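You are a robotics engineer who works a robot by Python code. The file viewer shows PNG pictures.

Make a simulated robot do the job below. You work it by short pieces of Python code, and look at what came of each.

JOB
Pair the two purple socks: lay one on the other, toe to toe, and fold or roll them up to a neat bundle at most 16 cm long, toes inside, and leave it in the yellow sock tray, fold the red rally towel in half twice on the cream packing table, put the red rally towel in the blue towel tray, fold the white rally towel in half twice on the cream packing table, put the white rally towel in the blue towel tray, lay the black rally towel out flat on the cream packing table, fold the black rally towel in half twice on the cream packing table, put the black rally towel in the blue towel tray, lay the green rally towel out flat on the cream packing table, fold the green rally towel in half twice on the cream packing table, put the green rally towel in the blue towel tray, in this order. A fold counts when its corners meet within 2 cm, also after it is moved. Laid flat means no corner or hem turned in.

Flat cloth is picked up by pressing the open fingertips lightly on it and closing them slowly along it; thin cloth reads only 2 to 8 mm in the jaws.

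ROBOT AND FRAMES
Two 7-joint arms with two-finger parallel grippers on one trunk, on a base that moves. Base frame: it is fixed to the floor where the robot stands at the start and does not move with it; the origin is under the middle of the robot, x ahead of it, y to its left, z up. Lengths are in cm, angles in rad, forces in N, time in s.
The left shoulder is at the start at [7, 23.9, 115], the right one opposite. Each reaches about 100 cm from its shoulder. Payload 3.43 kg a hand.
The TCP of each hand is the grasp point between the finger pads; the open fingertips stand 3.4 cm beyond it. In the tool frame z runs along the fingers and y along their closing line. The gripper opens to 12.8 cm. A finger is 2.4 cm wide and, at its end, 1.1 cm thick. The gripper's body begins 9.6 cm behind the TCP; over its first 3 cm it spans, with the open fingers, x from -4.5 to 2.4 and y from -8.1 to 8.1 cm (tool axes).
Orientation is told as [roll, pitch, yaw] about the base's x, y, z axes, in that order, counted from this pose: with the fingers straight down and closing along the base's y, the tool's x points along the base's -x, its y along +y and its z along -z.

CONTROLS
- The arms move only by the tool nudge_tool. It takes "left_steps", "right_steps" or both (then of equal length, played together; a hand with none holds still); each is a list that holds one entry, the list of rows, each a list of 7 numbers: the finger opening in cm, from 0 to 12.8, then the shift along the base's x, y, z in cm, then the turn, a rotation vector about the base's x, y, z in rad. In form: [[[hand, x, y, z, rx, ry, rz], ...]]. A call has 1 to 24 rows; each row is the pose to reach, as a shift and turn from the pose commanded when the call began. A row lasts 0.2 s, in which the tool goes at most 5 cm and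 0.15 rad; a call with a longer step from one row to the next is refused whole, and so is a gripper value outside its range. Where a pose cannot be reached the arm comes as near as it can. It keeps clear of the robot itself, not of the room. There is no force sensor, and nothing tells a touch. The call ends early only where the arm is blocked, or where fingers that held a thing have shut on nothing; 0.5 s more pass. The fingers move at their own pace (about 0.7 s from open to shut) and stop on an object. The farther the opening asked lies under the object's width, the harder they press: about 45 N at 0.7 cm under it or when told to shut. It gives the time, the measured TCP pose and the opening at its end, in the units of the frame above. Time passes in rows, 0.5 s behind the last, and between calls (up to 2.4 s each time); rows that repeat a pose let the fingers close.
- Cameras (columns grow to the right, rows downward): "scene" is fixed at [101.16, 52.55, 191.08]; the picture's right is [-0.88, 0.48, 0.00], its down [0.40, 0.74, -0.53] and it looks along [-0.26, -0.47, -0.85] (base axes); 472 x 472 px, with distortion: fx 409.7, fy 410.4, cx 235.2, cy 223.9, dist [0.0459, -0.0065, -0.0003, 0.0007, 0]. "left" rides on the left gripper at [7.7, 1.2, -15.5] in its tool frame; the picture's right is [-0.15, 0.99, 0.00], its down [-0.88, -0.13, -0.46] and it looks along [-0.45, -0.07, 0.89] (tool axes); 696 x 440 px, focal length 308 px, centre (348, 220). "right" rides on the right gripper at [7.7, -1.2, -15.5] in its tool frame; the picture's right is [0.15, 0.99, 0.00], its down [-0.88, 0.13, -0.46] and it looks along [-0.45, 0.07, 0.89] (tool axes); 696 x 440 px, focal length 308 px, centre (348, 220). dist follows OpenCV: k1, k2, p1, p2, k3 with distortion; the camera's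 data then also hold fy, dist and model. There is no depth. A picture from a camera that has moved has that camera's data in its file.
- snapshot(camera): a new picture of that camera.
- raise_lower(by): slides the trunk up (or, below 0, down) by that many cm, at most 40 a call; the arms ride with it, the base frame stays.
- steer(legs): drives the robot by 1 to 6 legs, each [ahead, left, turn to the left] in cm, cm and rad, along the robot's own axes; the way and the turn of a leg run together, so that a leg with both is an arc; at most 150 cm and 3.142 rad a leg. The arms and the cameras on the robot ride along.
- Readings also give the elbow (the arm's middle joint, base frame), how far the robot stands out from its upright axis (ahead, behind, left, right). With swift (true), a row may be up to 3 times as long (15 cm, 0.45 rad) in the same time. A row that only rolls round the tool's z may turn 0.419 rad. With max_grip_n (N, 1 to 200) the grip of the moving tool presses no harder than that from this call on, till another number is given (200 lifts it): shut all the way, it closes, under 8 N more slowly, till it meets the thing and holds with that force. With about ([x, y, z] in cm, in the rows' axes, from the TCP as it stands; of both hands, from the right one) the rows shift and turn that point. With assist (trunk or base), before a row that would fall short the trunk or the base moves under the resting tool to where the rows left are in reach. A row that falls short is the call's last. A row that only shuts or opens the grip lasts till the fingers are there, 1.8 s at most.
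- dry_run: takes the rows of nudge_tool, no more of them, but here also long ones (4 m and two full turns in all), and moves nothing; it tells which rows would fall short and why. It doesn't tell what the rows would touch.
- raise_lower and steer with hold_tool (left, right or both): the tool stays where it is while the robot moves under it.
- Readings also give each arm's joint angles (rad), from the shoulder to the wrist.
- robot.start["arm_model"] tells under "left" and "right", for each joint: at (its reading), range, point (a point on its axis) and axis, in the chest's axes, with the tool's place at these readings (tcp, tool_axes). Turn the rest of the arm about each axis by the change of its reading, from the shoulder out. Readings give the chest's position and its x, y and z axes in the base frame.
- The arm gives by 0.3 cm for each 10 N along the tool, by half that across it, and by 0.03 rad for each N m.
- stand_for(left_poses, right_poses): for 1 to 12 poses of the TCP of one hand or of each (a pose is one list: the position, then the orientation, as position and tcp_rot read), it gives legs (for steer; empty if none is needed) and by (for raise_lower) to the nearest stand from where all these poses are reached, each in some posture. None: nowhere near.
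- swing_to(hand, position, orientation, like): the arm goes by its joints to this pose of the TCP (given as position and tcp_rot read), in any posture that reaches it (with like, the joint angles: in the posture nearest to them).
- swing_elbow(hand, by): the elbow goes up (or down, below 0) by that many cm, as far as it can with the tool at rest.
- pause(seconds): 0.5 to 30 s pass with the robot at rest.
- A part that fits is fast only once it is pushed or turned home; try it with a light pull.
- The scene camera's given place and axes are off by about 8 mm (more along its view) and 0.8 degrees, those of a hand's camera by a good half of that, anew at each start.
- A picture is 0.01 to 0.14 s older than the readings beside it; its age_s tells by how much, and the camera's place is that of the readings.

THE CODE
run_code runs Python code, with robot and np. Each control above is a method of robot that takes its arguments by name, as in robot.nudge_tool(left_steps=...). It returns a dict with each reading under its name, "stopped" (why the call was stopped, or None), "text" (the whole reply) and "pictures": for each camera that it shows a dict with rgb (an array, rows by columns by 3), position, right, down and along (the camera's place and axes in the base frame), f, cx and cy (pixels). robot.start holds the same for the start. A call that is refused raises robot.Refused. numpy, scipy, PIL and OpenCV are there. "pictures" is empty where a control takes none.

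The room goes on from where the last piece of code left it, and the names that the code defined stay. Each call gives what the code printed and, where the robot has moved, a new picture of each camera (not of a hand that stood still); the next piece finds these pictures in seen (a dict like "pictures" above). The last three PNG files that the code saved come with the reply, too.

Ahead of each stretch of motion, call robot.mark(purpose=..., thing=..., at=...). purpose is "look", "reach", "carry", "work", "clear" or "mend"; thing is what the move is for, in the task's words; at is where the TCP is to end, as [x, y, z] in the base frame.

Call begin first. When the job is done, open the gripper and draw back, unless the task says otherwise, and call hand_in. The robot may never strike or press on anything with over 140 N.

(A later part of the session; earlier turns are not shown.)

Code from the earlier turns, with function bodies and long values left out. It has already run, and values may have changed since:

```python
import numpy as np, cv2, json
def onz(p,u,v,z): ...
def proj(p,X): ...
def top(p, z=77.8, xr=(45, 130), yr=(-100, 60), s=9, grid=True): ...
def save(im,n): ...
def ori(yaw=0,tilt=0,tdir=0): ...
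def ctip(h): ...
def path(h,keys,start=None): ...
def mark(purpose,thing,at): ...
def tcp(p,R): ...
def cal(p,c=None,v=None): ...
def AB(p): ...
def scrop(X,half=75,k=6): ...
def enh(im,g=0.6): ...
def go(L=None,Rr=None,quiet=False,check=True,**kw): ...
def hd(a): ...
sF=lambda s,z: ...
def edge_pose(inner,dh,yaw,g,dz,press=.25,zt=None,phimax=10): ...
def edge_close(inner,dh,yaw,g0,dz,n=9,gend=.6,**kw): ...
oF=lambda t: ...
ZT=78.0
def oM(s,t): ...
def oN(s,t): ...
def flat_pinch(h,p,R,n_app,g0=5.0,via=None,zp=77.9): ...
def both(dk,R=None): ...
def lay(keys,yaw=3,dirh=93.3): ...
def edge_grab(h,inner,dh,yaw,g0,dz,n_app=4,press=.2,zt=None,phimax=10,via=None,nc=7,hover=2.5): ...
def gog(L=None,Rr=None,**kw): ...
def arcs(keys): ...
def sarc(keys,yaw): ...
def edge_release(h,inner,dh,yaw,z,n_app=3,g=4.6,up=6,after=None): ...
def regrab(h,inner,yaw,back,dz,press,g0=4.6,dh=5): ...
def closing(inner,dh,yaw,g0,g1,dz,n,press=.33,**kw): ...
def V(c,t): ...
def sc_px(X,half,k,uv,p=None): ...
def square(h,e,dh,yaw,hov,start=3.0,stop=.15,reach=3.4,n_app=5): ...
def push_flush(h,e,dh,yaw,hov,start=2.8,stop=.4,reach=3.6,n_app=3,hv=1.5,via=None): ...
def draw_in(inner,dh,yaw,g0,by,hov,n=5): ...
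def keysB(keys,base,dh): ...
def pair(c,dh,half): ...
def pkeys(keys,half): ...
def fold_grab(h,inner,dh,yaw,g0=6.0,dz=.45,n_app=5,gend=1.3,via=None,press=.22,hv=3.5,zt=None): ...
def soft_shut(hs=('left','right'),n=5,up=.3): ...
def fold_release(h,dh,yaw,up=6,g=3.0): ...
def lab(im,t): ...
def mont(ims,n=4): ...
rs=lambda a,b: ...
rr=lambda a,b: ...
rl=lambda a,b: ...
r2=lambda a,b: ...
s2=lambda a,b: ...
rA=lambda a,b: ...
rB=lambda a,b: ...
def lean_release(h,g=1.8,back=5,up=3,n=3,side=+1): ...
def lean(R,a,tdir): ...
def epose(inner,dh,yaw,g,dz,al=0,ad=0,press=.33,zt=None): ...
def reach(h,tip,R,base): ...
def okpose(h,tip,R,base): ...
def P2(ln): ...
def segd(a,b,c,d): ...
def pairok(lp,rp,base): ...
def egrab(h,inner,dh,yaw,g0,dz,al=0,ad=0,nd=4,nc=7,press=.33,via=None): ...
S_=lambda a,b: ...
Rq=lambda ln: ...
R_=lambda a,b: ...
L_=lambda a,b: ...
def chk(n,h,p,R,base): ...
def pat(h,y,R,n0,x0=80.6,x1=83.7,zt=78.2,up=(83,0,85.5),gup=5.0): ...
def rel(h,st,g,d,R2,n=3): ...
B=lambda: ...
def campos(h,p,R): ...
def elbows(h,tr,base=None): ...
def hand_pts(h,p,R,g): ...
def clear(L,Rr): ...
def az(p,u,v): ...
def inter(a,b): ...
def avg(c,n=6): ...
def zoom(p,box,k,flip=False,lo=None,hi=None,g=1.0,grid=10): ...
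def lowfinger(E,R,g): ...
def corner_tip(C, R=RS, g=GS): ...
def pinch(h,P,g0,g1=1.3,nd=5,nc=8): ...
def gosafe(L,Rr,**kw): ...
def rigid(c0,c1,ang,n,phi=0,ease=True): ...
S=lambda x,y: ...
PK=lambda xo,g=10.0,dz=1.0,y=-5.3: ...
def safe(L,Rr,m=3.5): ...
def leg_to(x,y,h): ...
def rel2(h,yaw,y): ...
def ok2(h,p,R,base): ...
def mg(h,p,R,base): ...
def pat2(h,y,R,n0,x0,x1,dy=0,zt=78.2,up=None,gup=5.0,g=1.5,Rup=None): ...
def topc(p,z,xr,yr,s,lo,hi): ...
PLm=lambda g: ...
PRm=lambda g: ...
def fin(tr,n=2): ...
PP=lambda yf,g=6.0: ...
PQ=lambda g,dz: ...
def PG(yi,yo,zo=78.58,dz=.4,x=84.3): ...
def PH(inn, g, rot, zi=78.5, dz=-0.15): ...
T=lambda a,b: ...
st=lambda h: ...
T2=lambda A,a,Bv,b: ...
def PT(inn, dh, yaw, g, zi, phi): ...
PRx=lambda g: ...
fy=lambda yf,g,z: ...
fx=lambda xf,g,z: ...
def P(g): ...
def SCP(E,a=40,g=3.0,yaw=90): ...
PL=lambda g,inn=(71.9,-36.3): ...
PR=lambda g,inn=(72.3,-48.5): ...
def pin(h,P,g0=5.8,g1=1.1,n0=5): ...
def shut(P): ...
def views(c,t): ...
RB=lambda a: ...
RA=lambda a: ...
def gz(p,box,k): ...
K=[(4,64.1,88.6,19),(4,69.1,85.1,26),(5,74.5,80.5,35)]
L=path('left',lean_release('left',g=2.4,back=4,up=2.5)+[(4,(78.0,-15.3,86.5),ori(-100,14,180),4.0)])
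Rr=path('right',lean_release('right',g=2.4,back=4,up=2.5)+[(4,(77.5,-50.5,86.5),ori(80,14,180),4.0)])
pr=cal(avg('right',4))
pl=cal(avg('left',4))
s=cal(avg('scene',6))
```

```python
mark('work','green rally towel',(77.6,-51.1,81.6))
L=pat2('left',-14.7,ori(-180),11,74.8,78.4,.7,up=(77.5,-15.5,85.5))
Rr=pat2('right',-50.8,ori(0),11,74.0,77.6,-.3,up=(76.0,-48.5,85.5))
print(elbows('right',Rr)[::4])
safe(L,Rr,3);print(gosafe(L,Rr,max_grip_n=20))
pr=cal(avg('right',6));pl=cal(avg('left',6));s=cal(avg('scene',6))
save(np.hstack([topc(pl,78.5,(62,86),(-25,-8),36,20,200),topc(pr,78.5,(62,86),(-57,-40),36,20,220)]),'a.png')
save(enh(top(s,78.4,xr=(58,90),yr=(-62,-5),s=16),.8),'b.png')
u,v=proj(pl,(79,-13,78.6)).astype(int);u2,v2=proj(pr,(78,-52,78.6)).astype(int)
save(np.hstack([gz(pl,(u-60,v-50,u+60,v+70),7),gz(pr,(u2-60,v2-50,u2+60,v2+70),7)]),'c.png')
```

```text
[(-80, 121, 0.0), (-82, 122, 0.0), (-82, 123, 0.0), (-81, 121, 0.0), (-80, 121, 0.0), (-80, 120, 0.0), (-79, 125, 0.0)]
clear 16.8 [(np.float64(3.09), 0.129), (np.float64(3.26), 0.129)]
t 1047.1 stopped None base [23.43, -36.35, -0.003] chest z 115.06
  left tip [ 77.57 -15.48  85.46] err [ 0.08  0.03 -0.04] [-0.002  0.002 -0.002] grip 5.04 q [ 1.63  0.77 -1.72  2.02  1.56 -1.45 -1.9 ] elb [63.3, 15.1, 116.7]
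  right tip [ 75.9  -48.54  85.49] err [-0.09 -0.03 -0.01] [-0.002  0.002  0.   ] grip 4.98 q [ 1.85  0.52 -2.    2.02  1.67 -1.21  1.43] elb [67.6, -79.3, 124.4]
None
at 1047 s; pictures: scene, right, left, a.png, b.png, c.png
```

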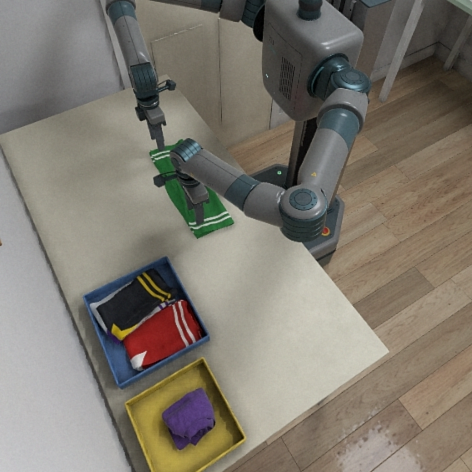

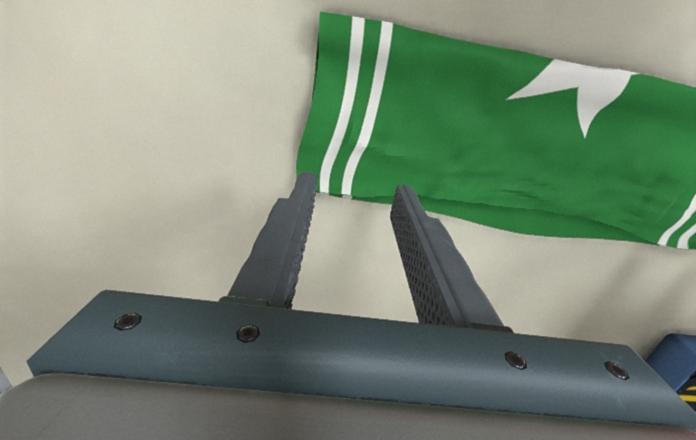

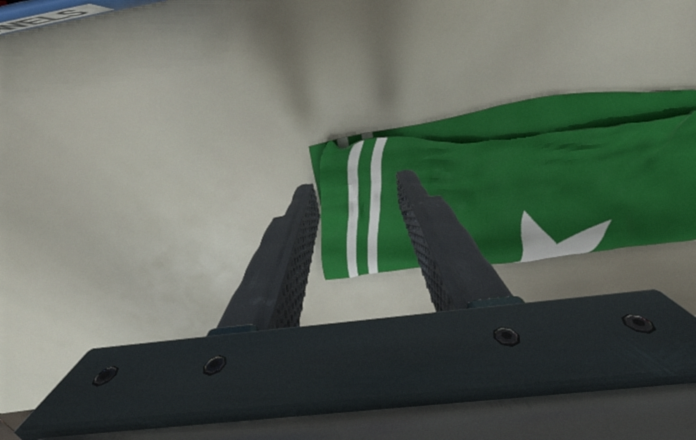

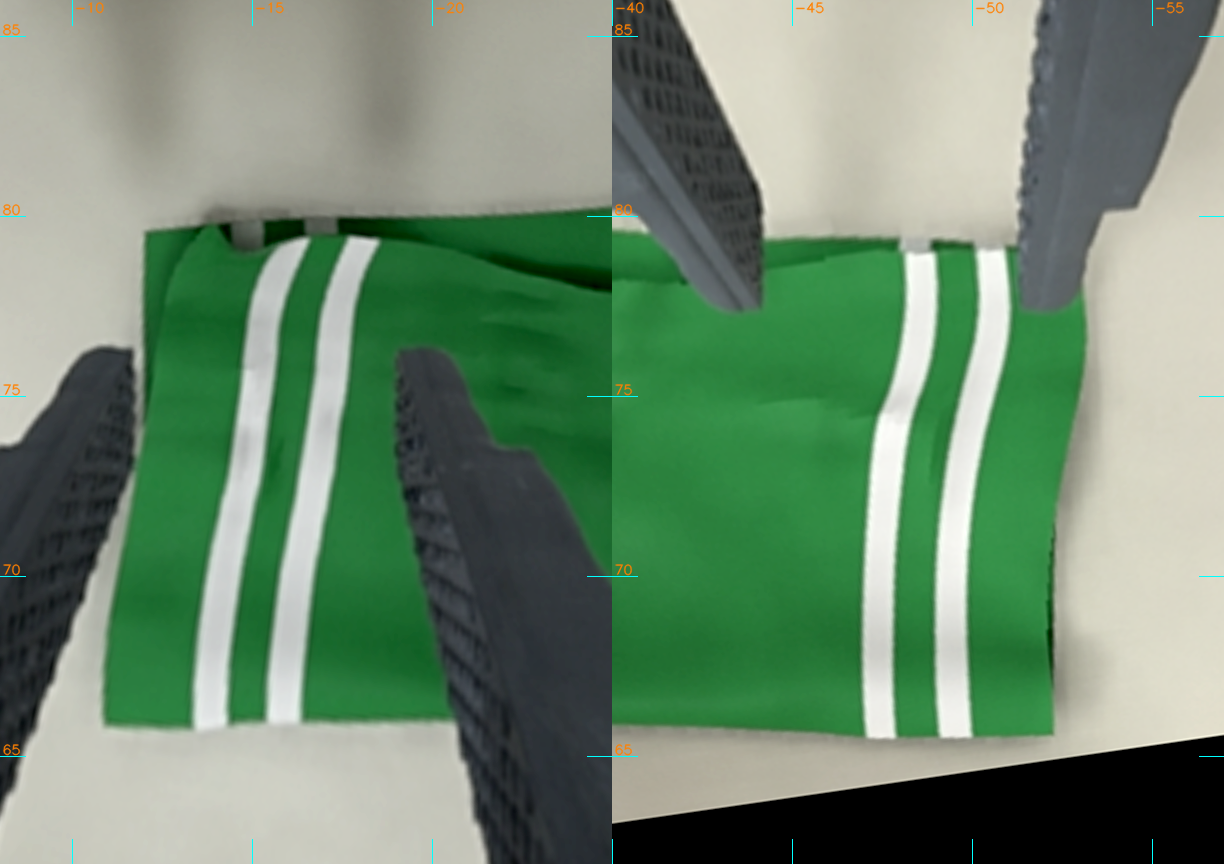

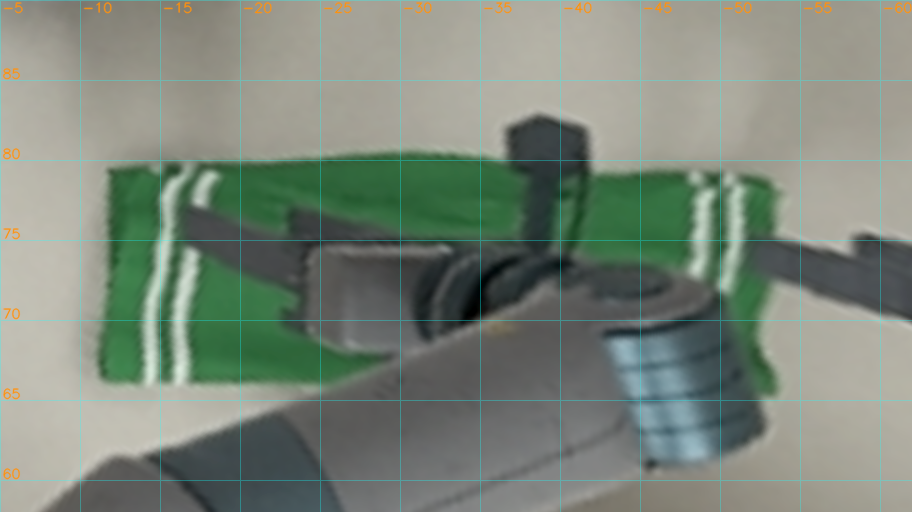

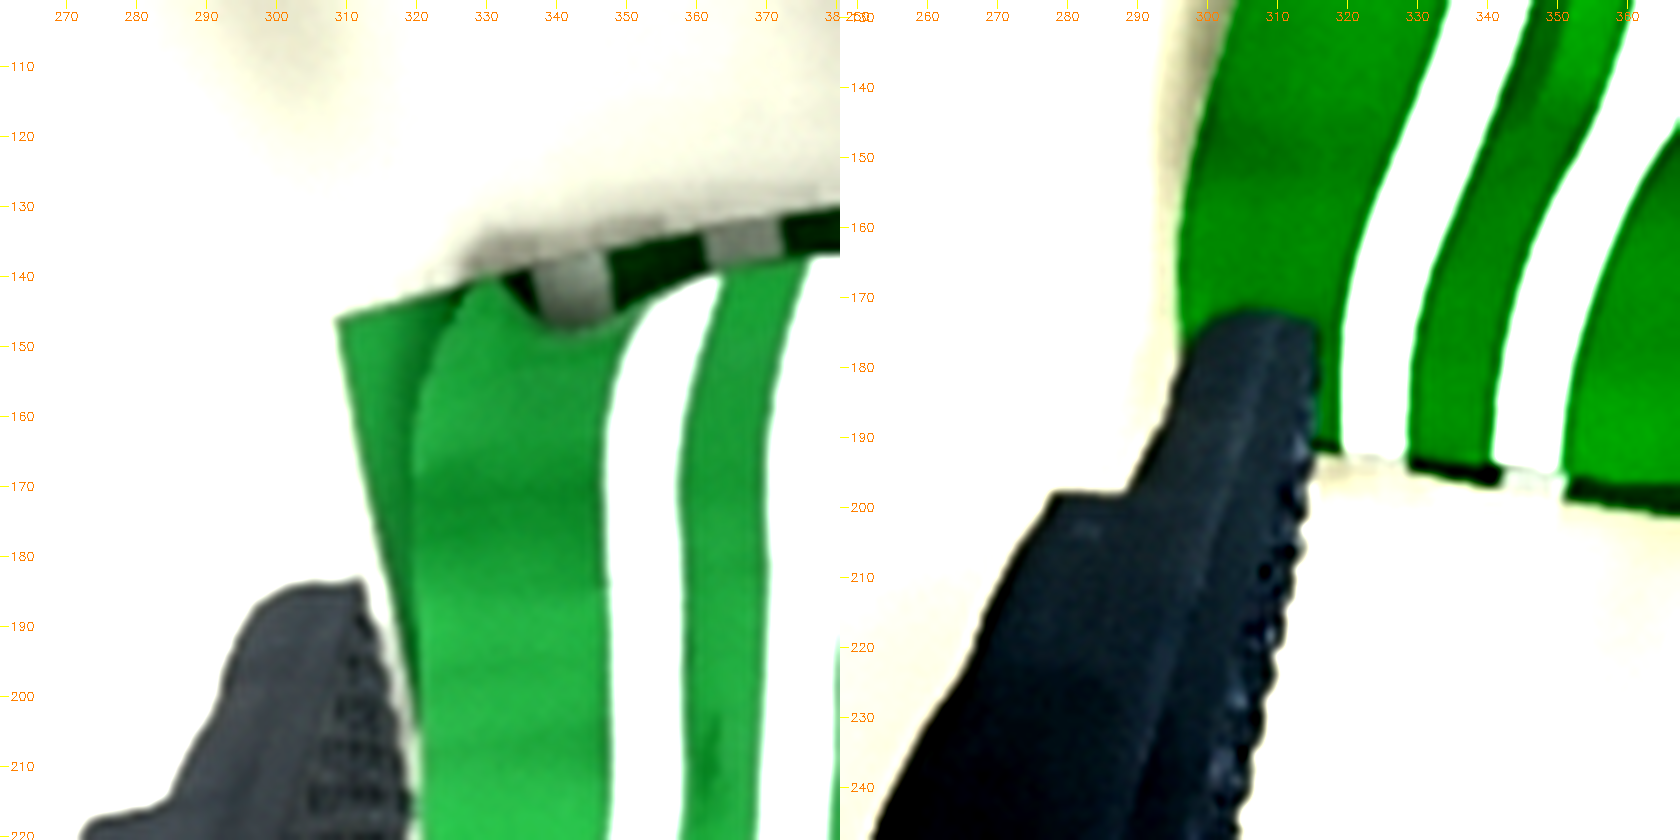

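```python
F1=(pl,pr,s)
mark('reach','green rally towel',(68.0,-12.0,87.5))
AL=10
L=path('left',[(12,(78.6,-14.0,83.6),lean(ori(-180),AL,180),3.6)])
Rr=path('right',[(5,(70.5,-33,85.5),lean(ori(0),AL,0),5.0),(7,(68.4,-12.0,84.0),lean(ori(0),AL,0),4.6)])
safe(L,Rr,2.5);print(gosafe(L,Rr,max_grip_n=20))
pr=cal(avg('right',6));pl=cal(avg('left',6));s=cal(avg('scene',6))
u,v=proj(pl,(79,-13,78.6)).astype(int);u2,v2=proj(pr,(79,-13,78.6)).astype(int)
print(pl['position'],pr['position'],u,v,u2,v2)
save(np.hstack([gz(pl,(u-55,v-50,u+55,v+70),7),gz(pr,(u2-55,v2-70,u2+55,v2+50),7)]),'c.png')
```

```text
clear 2.8 [(np.float64(0.25), 0.015), (np.float64(3.49), 0.035)]
t 1050.9 stopped None base [23.43, -36.35, -0.003] chest z 115.04
  left tip [ 78.61 -13.94  83.53] err [ 0.01  0.05 -0.07] [ 0.002 -0.002 -0.002] grip 3.75 q [ 1.59  0.73 -1.73  1.82  1.7  -1.51 -2.07] elb [64.5, 13.8, 115.3]
  right tip [ 68.44 -11.99  83.97] err [ 0.04  0.01 -0.03] [-0.     0.002  0.004] grip 4.68 q [ 1.77 -0.33 -1.86  1.6   1.58 -1.27  1.91] elb [69.2, -43.6, 122.0]
None
[ 89.22791397 -14.67103613 100.53197823] [ 57.8400434  -13.38266632 101.28659037] 339 157 326 250
at 1051 s; pictures: scene, right, left, c.png
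```

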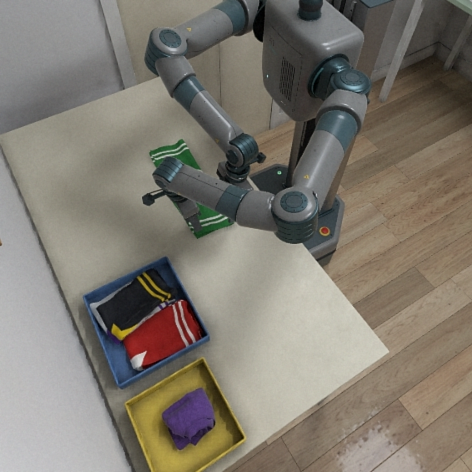

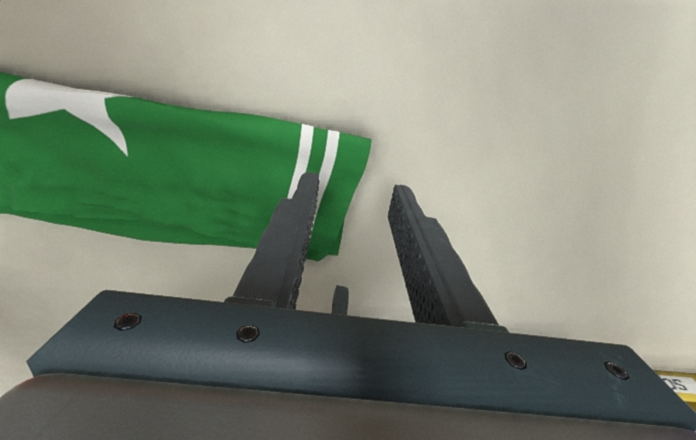

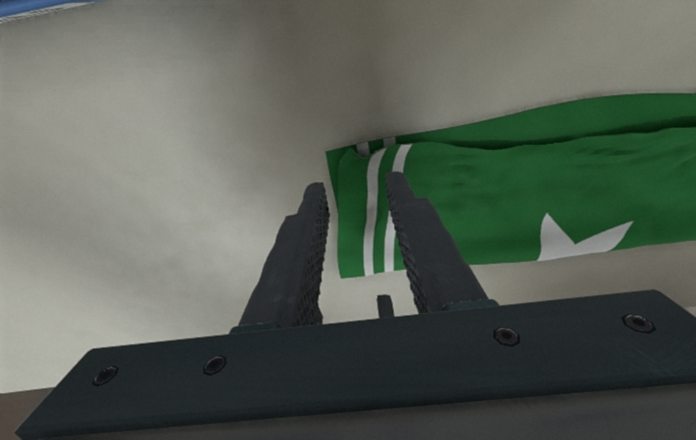

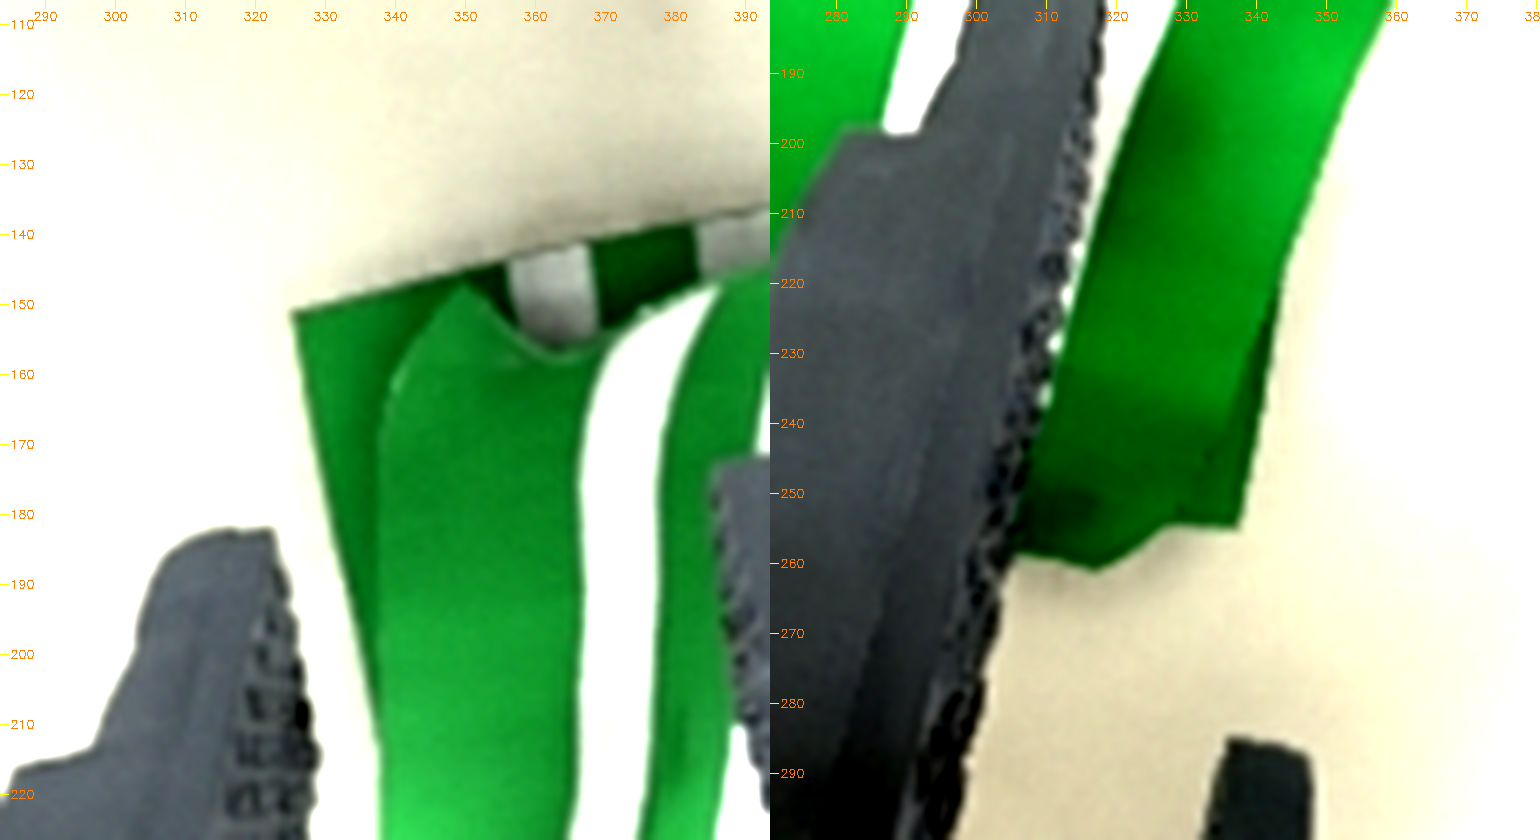

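```python
print('bottom',T((325.5,151),(337.5,255)));print('top tip',T((349.5,147),(317,261)))
print('bottom',T2(F1[0],(308.5,146),pr,(337.5,255)));print('top tip',T2(F1[0],(330,139.5),pr,(317,261)))
print('hem bend',T((339.5,163),(329.5,251)))
print('tube hem',T((341,278),(371,139)))
for px in ((338,175),(338,195),(338.5,215),(362,157),(380,150)): print(px,[onz(pl,*px,z).round(1)[:2] for z in (78.5,79.2,79.9)])
save(np.hstack([topc(pl,78.6,(62,86),(-25,-8),36,20,200),topc(pr,78.6,(62,86),(-25,-8),36,20,220)]),'a.png')
```

```text
bottom (array([ 79.61, -11.9 ,  78.32]), 0.12)
top tip (array([ 80.  , -13.84,  79.15]), 0.08)
bottom (array([ 79.56, -11.89,  78.37]), 0.12)
top tip (array([ 79.98, -13.85,  79.16]), 0.09)
hem bend (array([ 78.7 , -12.81,  78.86]), 0.15)
tube hem (array([ 66.52, -10.99,  79.35]), 0.11)
(338, 175) [array([ 77.5, -12.6]), array([ 77.9, -12.7]), array([ 78.3, -12.8])]
(338, 195) [array([ 75.6, -12.3]), array([ 76.1, -12.4]), array([ 76.5, -12.5])]
(338.5, 215) [array([ 73.6, -12. ]), array([ 74.1, -12.1]), array([ 74.6, -12.2])]
(362, 157) [array([ 78.8, -14.7]), array([ 79.1, -14.7]), array([ 79.4, -14.7])]
(380, 150) [array([ 79.1, -16.2]), array([ 79.4, -16.1]), array([ 79.8, -16.1])]
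at 1051 s; pictures: a.png
```

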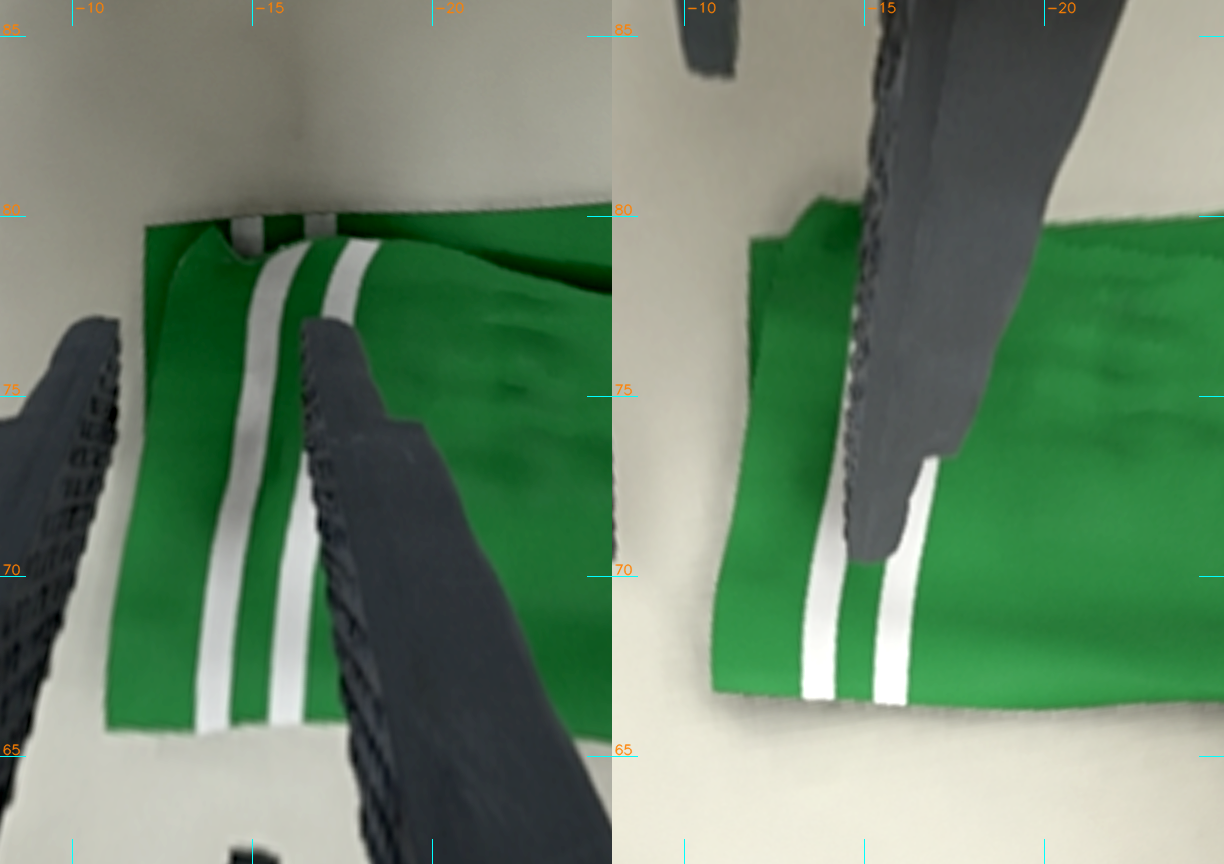

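```python
print(ZT)
PD=lambda y,press,g=5.4,dz=.5:epose((77.7,y),-90,-180,g,dz,AL,180,press=press)
a=PD(-17.2,-.22);b=PD(-15.65,-.22)
mark('mend','green rally towel',tcp(*b[:2]))
L=path('left',[(3,a[0]+[0,0,2.2],a[1],5.4),(3,*a),(1,None,None,None),(5,*b)])
safe(L,None,2.5);print(gosafe(L,None,max_grip_n=20))
pr=cal(avg('right',6));pl=cal(avg('left',6))
u,v=proj(pl,(79,-13,78.6)).astype(int);u2,v2=proj(pr,(79,-13,78.6)).astype(int)
save(np.hstack([gz(pl,(u-55,v-50,u+55,v+70),7),gz(pr,(u2-55,v2-70,u2+55,v2+50),7)]),'c.png')
save(np.hstack([topc(pl,78.6,(62,86),(-25,-8),36,20,200),topc(pr,78.6,(62,86),(-25,-8),36,20,220)]),'a.png')
```

```text
78.0
clear 5.6 [(np.float64(1.08), 0.026)]
t 1053.7 stopped None base [23.43, -36.35, -0.003] chest z 115.02
  left tip [ 77.68 -12.88  78.62] err [-0.02  0.08 -0.03] [-0.003  0.     0.004] grip 5.46 q [ 1.51  0.8  -1.74  1.83  1.66 -1.39 -2.12] elb [62.6, 15.9, 112.4]
  right tip [ 68.43 -11.99  83.96] err [ 0.04  0.01 -0.04] [-0.     0.004  0.004] grip 4.68 q [ 1.77 -0.33 -1.86  1.6   1.58 -1.27  1.91] elb [69.3, -43.6, 122.0]
None
at 1054 s; pictures: scene, left, c.png, a.png
```

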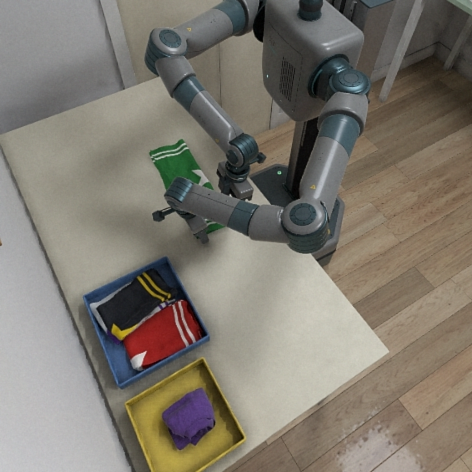

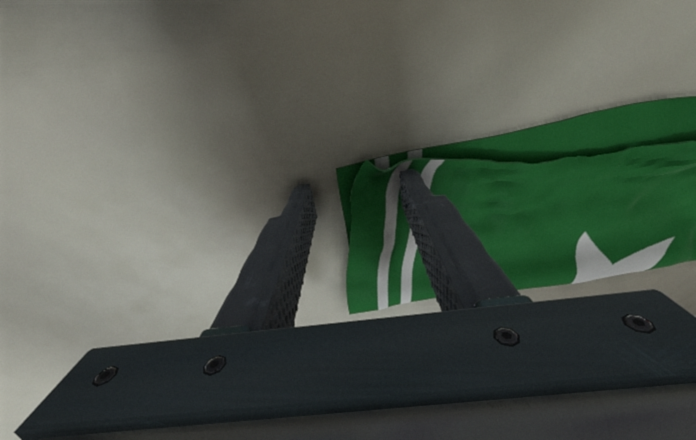

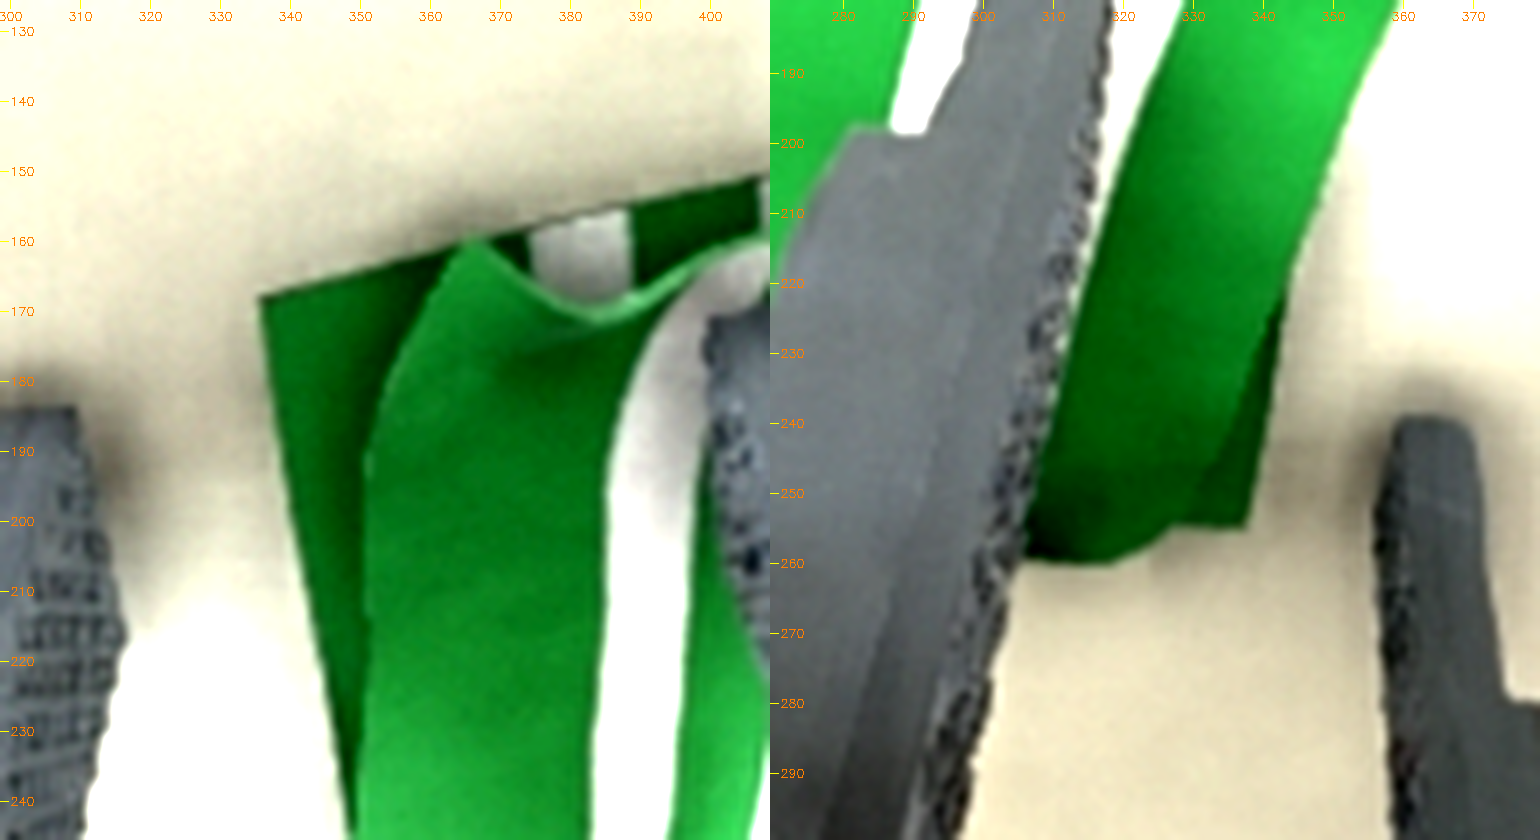

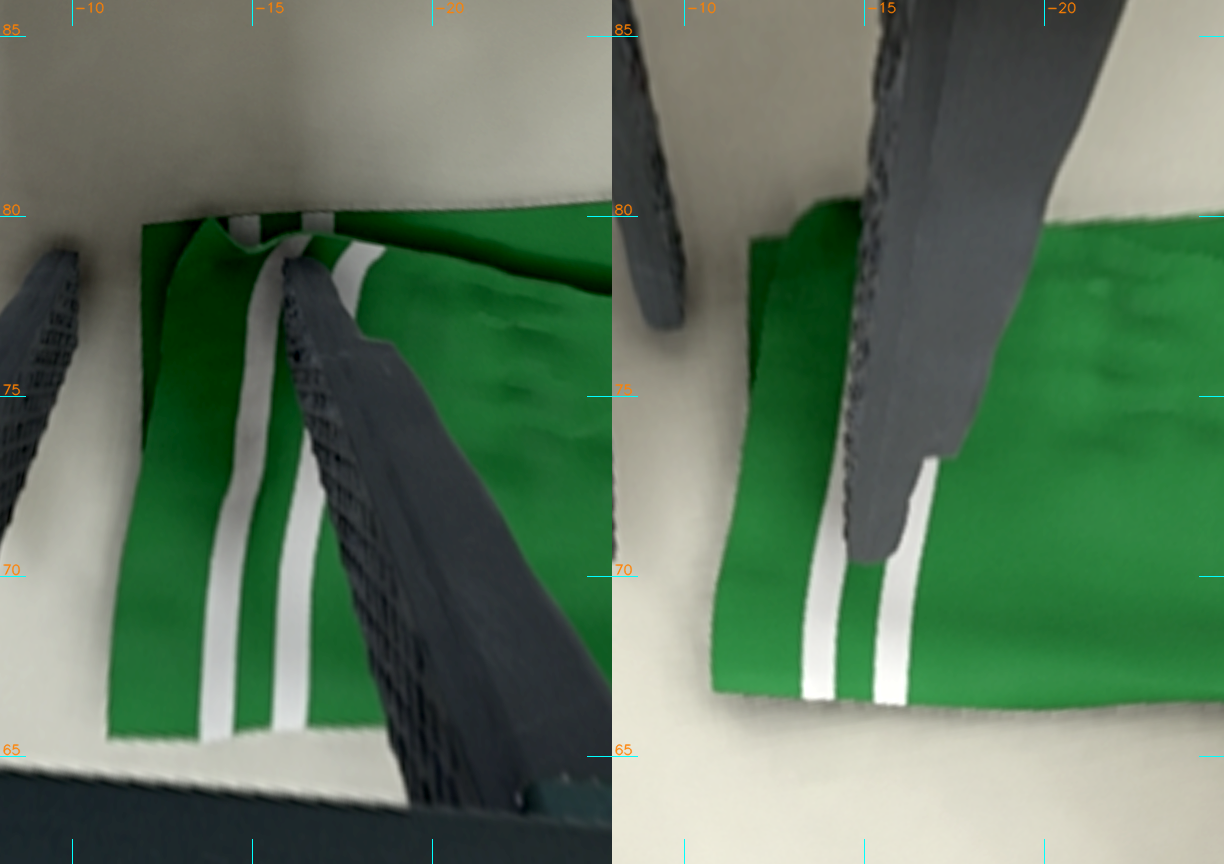

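```python
a=PD(-15.65,.12,dz=.6);b=PD(-14.25,.12,dz=.6)
mark('mend','green rally towel',tcp(*b[:2]))
L=path('left',[(2,*a),(6,*b)])
safe(L,None,2.5);print(gosafe(L,None,max_grip_n=20))
pr=cal(avg('right',6));pl=cal(avg('left',6))
u,v=proj(pl,(79,-13,78.6)).astype(int);u2,v2=proj(pr,(79,-13,78.6)).astype(int)
save(np.hstack([gz(pl,(u-55,v-50,u+55,v+70),7),gz(pr,(u2-55,v2-70,u2+55,v2+50),7)]),'c.png')
save(np.hstack([topc(pl,78.6,(62,86),(-25,-8),36,20,200),topc(pr,78.6,(62,86),(-25,-8),36,20,220)]),'a.png')
```

```text
clear 5.9 [(np.float64(0.39), 0.008)]
t 1055.6 stopped None base [23.44, -36.36, -0.003] chest z 115.02
  left tip [ 77.72 -11.76  78.57] err [ 0.01 -0.2   0.2 ] [-0.004 -0.004 -0.001] grip 5.4 q [ 1.5   0.83 -1.73  1.82  1.66 -1.39 -2.16] elb [61.7, 16.9, 112.2]
  right tip [ 68.38 -12.    83.98] err [-0.02  0.   -0.02] [-0.     0.002  0.004] grip 4.68 q [ 1.77 -0.33 -1.86  1.59  1.59 -1.27  1.91] elb [69.2, -43.6, 121.9]
None
at 1056 s; pictures: scene, left, c.png, a.png
```

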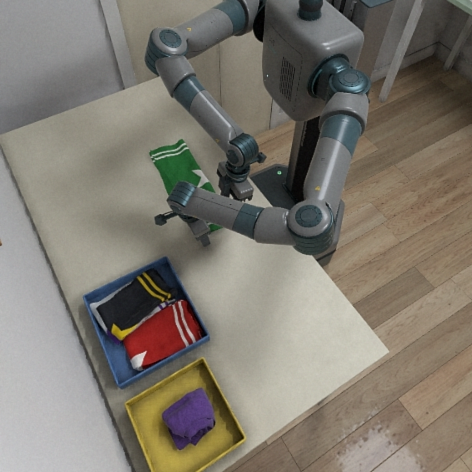

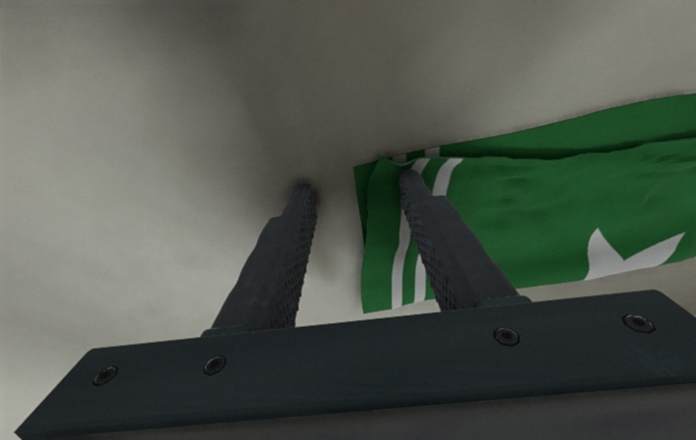

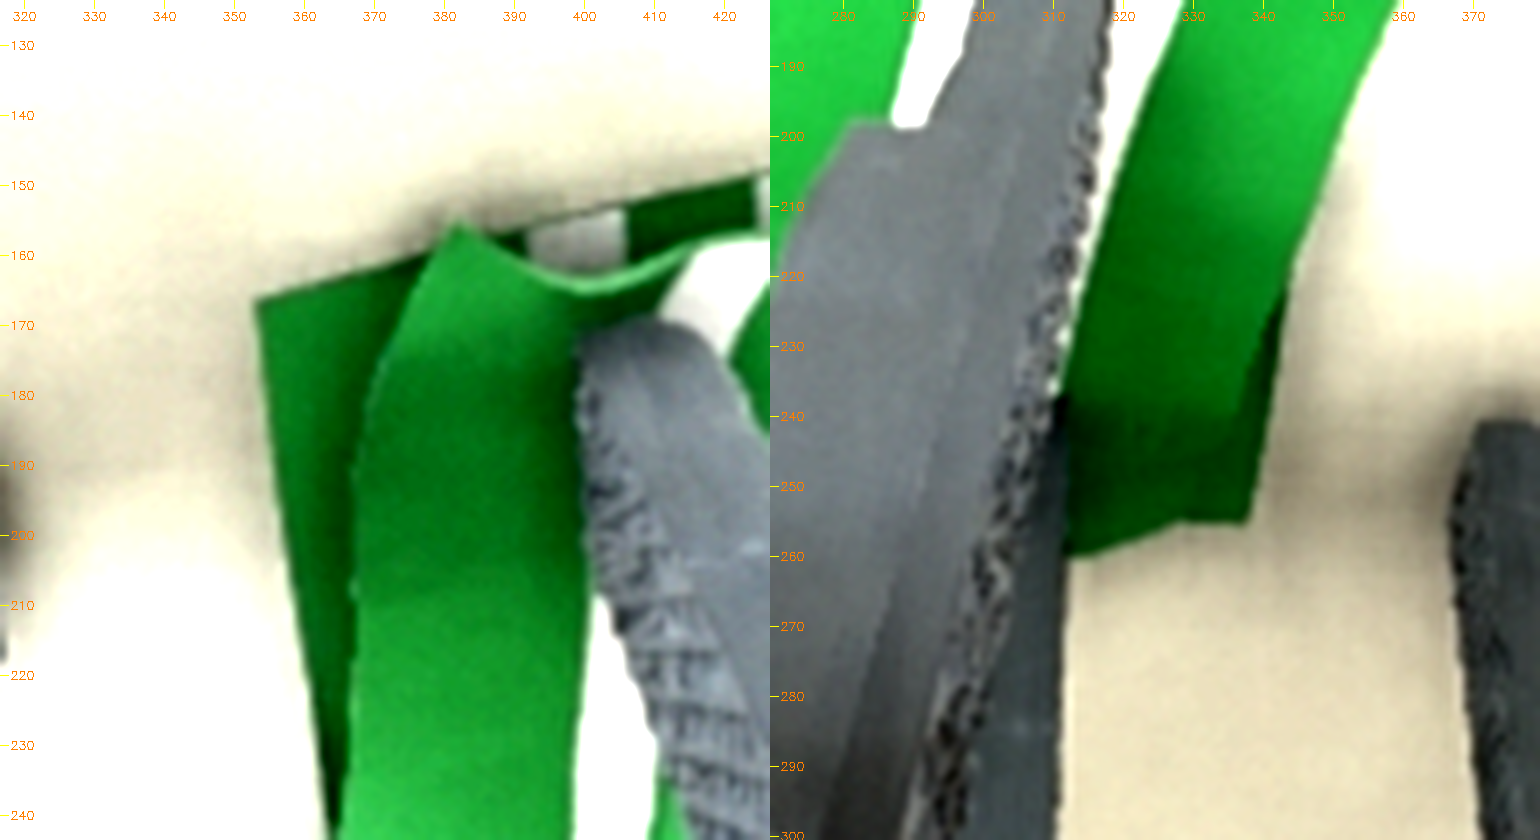

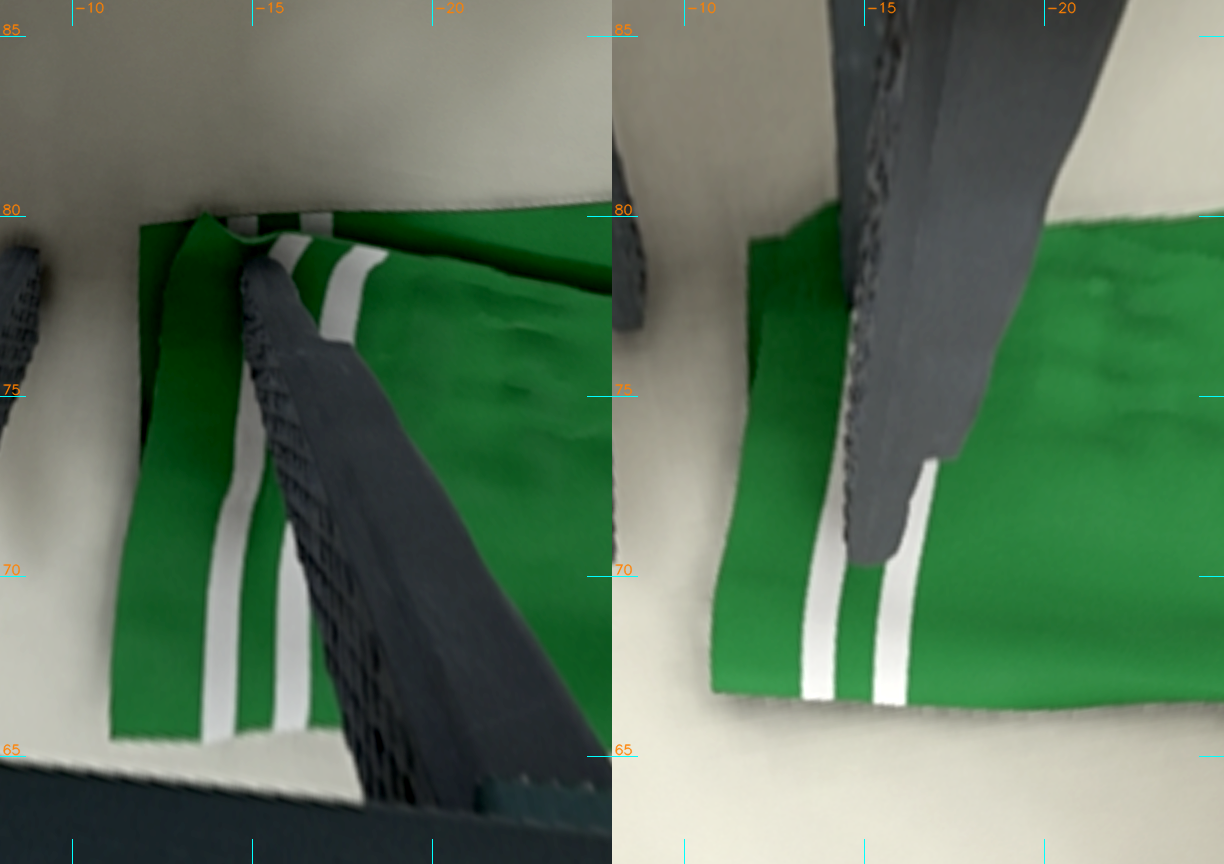

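```python
PM=lambda g,y=-15.9,press=.05,dz=.42:epose((77.7,y),-90,-180,g,dz,AL,180,press=press)
a=PM(4.8)
mark('mend','green rally towel',tcp(*PM(1.2)[:2]))
p0=ctip('left')
L=path('left',[(2,p0+[0,-.1,1.0],None,5.2),(2,a[0]+[0,0,.9],a[1],4.8),(2,*a)])+[PM(g) for g in np.linspace(4.8,1.4,9)[1:]]
safe(L,None,2.5);print(gosafe(L,None,max_grip_n=20))
pr=cal(avg('right',6));pl=cal(avg('left',6))
u,v=proj(pl,(79,-13.5,78.6)).astype(int);u2,v2=proj(pr,(79,-13.5,78.6)).astype(int)
save(np.hstack([gz(pl,(u-55,v-40,u+55,v+80),7),gz(pr,(u2-55,v2-70,u2+55,v2+50),7)]),'c.png')
```

```text
clear 5.7 [(np.float64(0.98), 0.024)]
t 1058.7 stopped None base [23.44, -36.35, -0.003] chest z 115.08
  left tip [ 77.71 -14.96  78.5 ] err [0.01 0.24 0.11] [ 0.    -0.002 -0.002] grip 1.35 q [ 1.48  0.8  -1.72  1.82  1.69 -1.33 -2.14] elb [62.4, 16.0, 111.7]
  right tip [ 68.37 -11.95  83.98] err [-0.03  0.05 -0.02] [-0.     0.002  0.004] grip 4.68 q [ 1.77 -0.33 -1.86  1.6   1.58 -1.26  1.91] elb [69.3, -43.6, 122.0]
None
at 1059 s; pictures: scene, left, c.png
```

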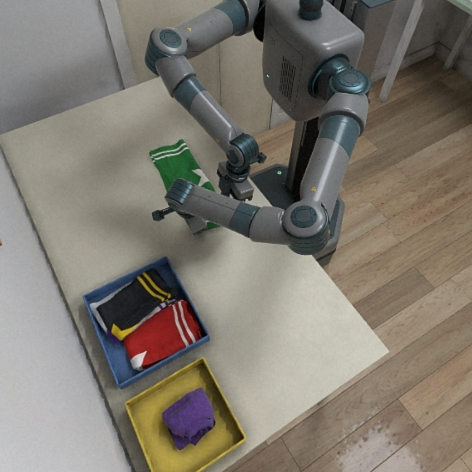

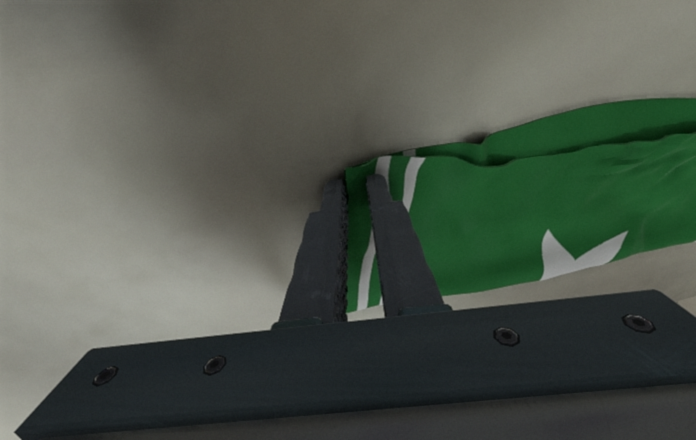

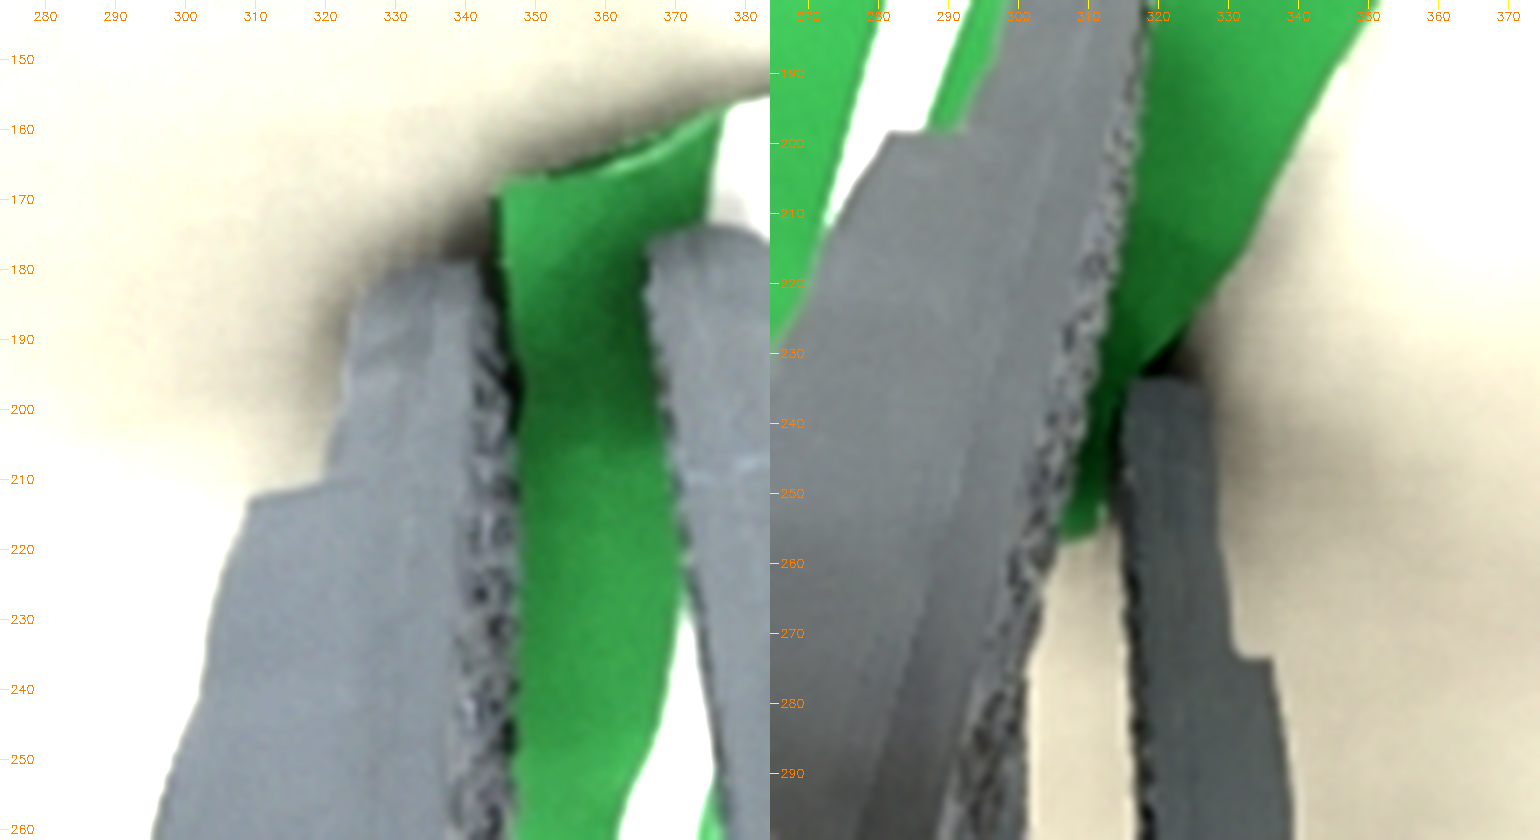

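```python
save(np.hstack([topc(pl,78.6,(62,86),(-32,-8),32,20,200),topc(pr,78.6,(62,86),(-32,-8),32,20,220)]),'a.png')
save(gz(pl,(320,110,520,230),8),'b.png')
print(T((344.5,169.5),(312,256)))
```

```text
(array([ 79.75, -14.39,  78.74]), 0.1)
at 1059 s; pictures: a.png, b.png
```

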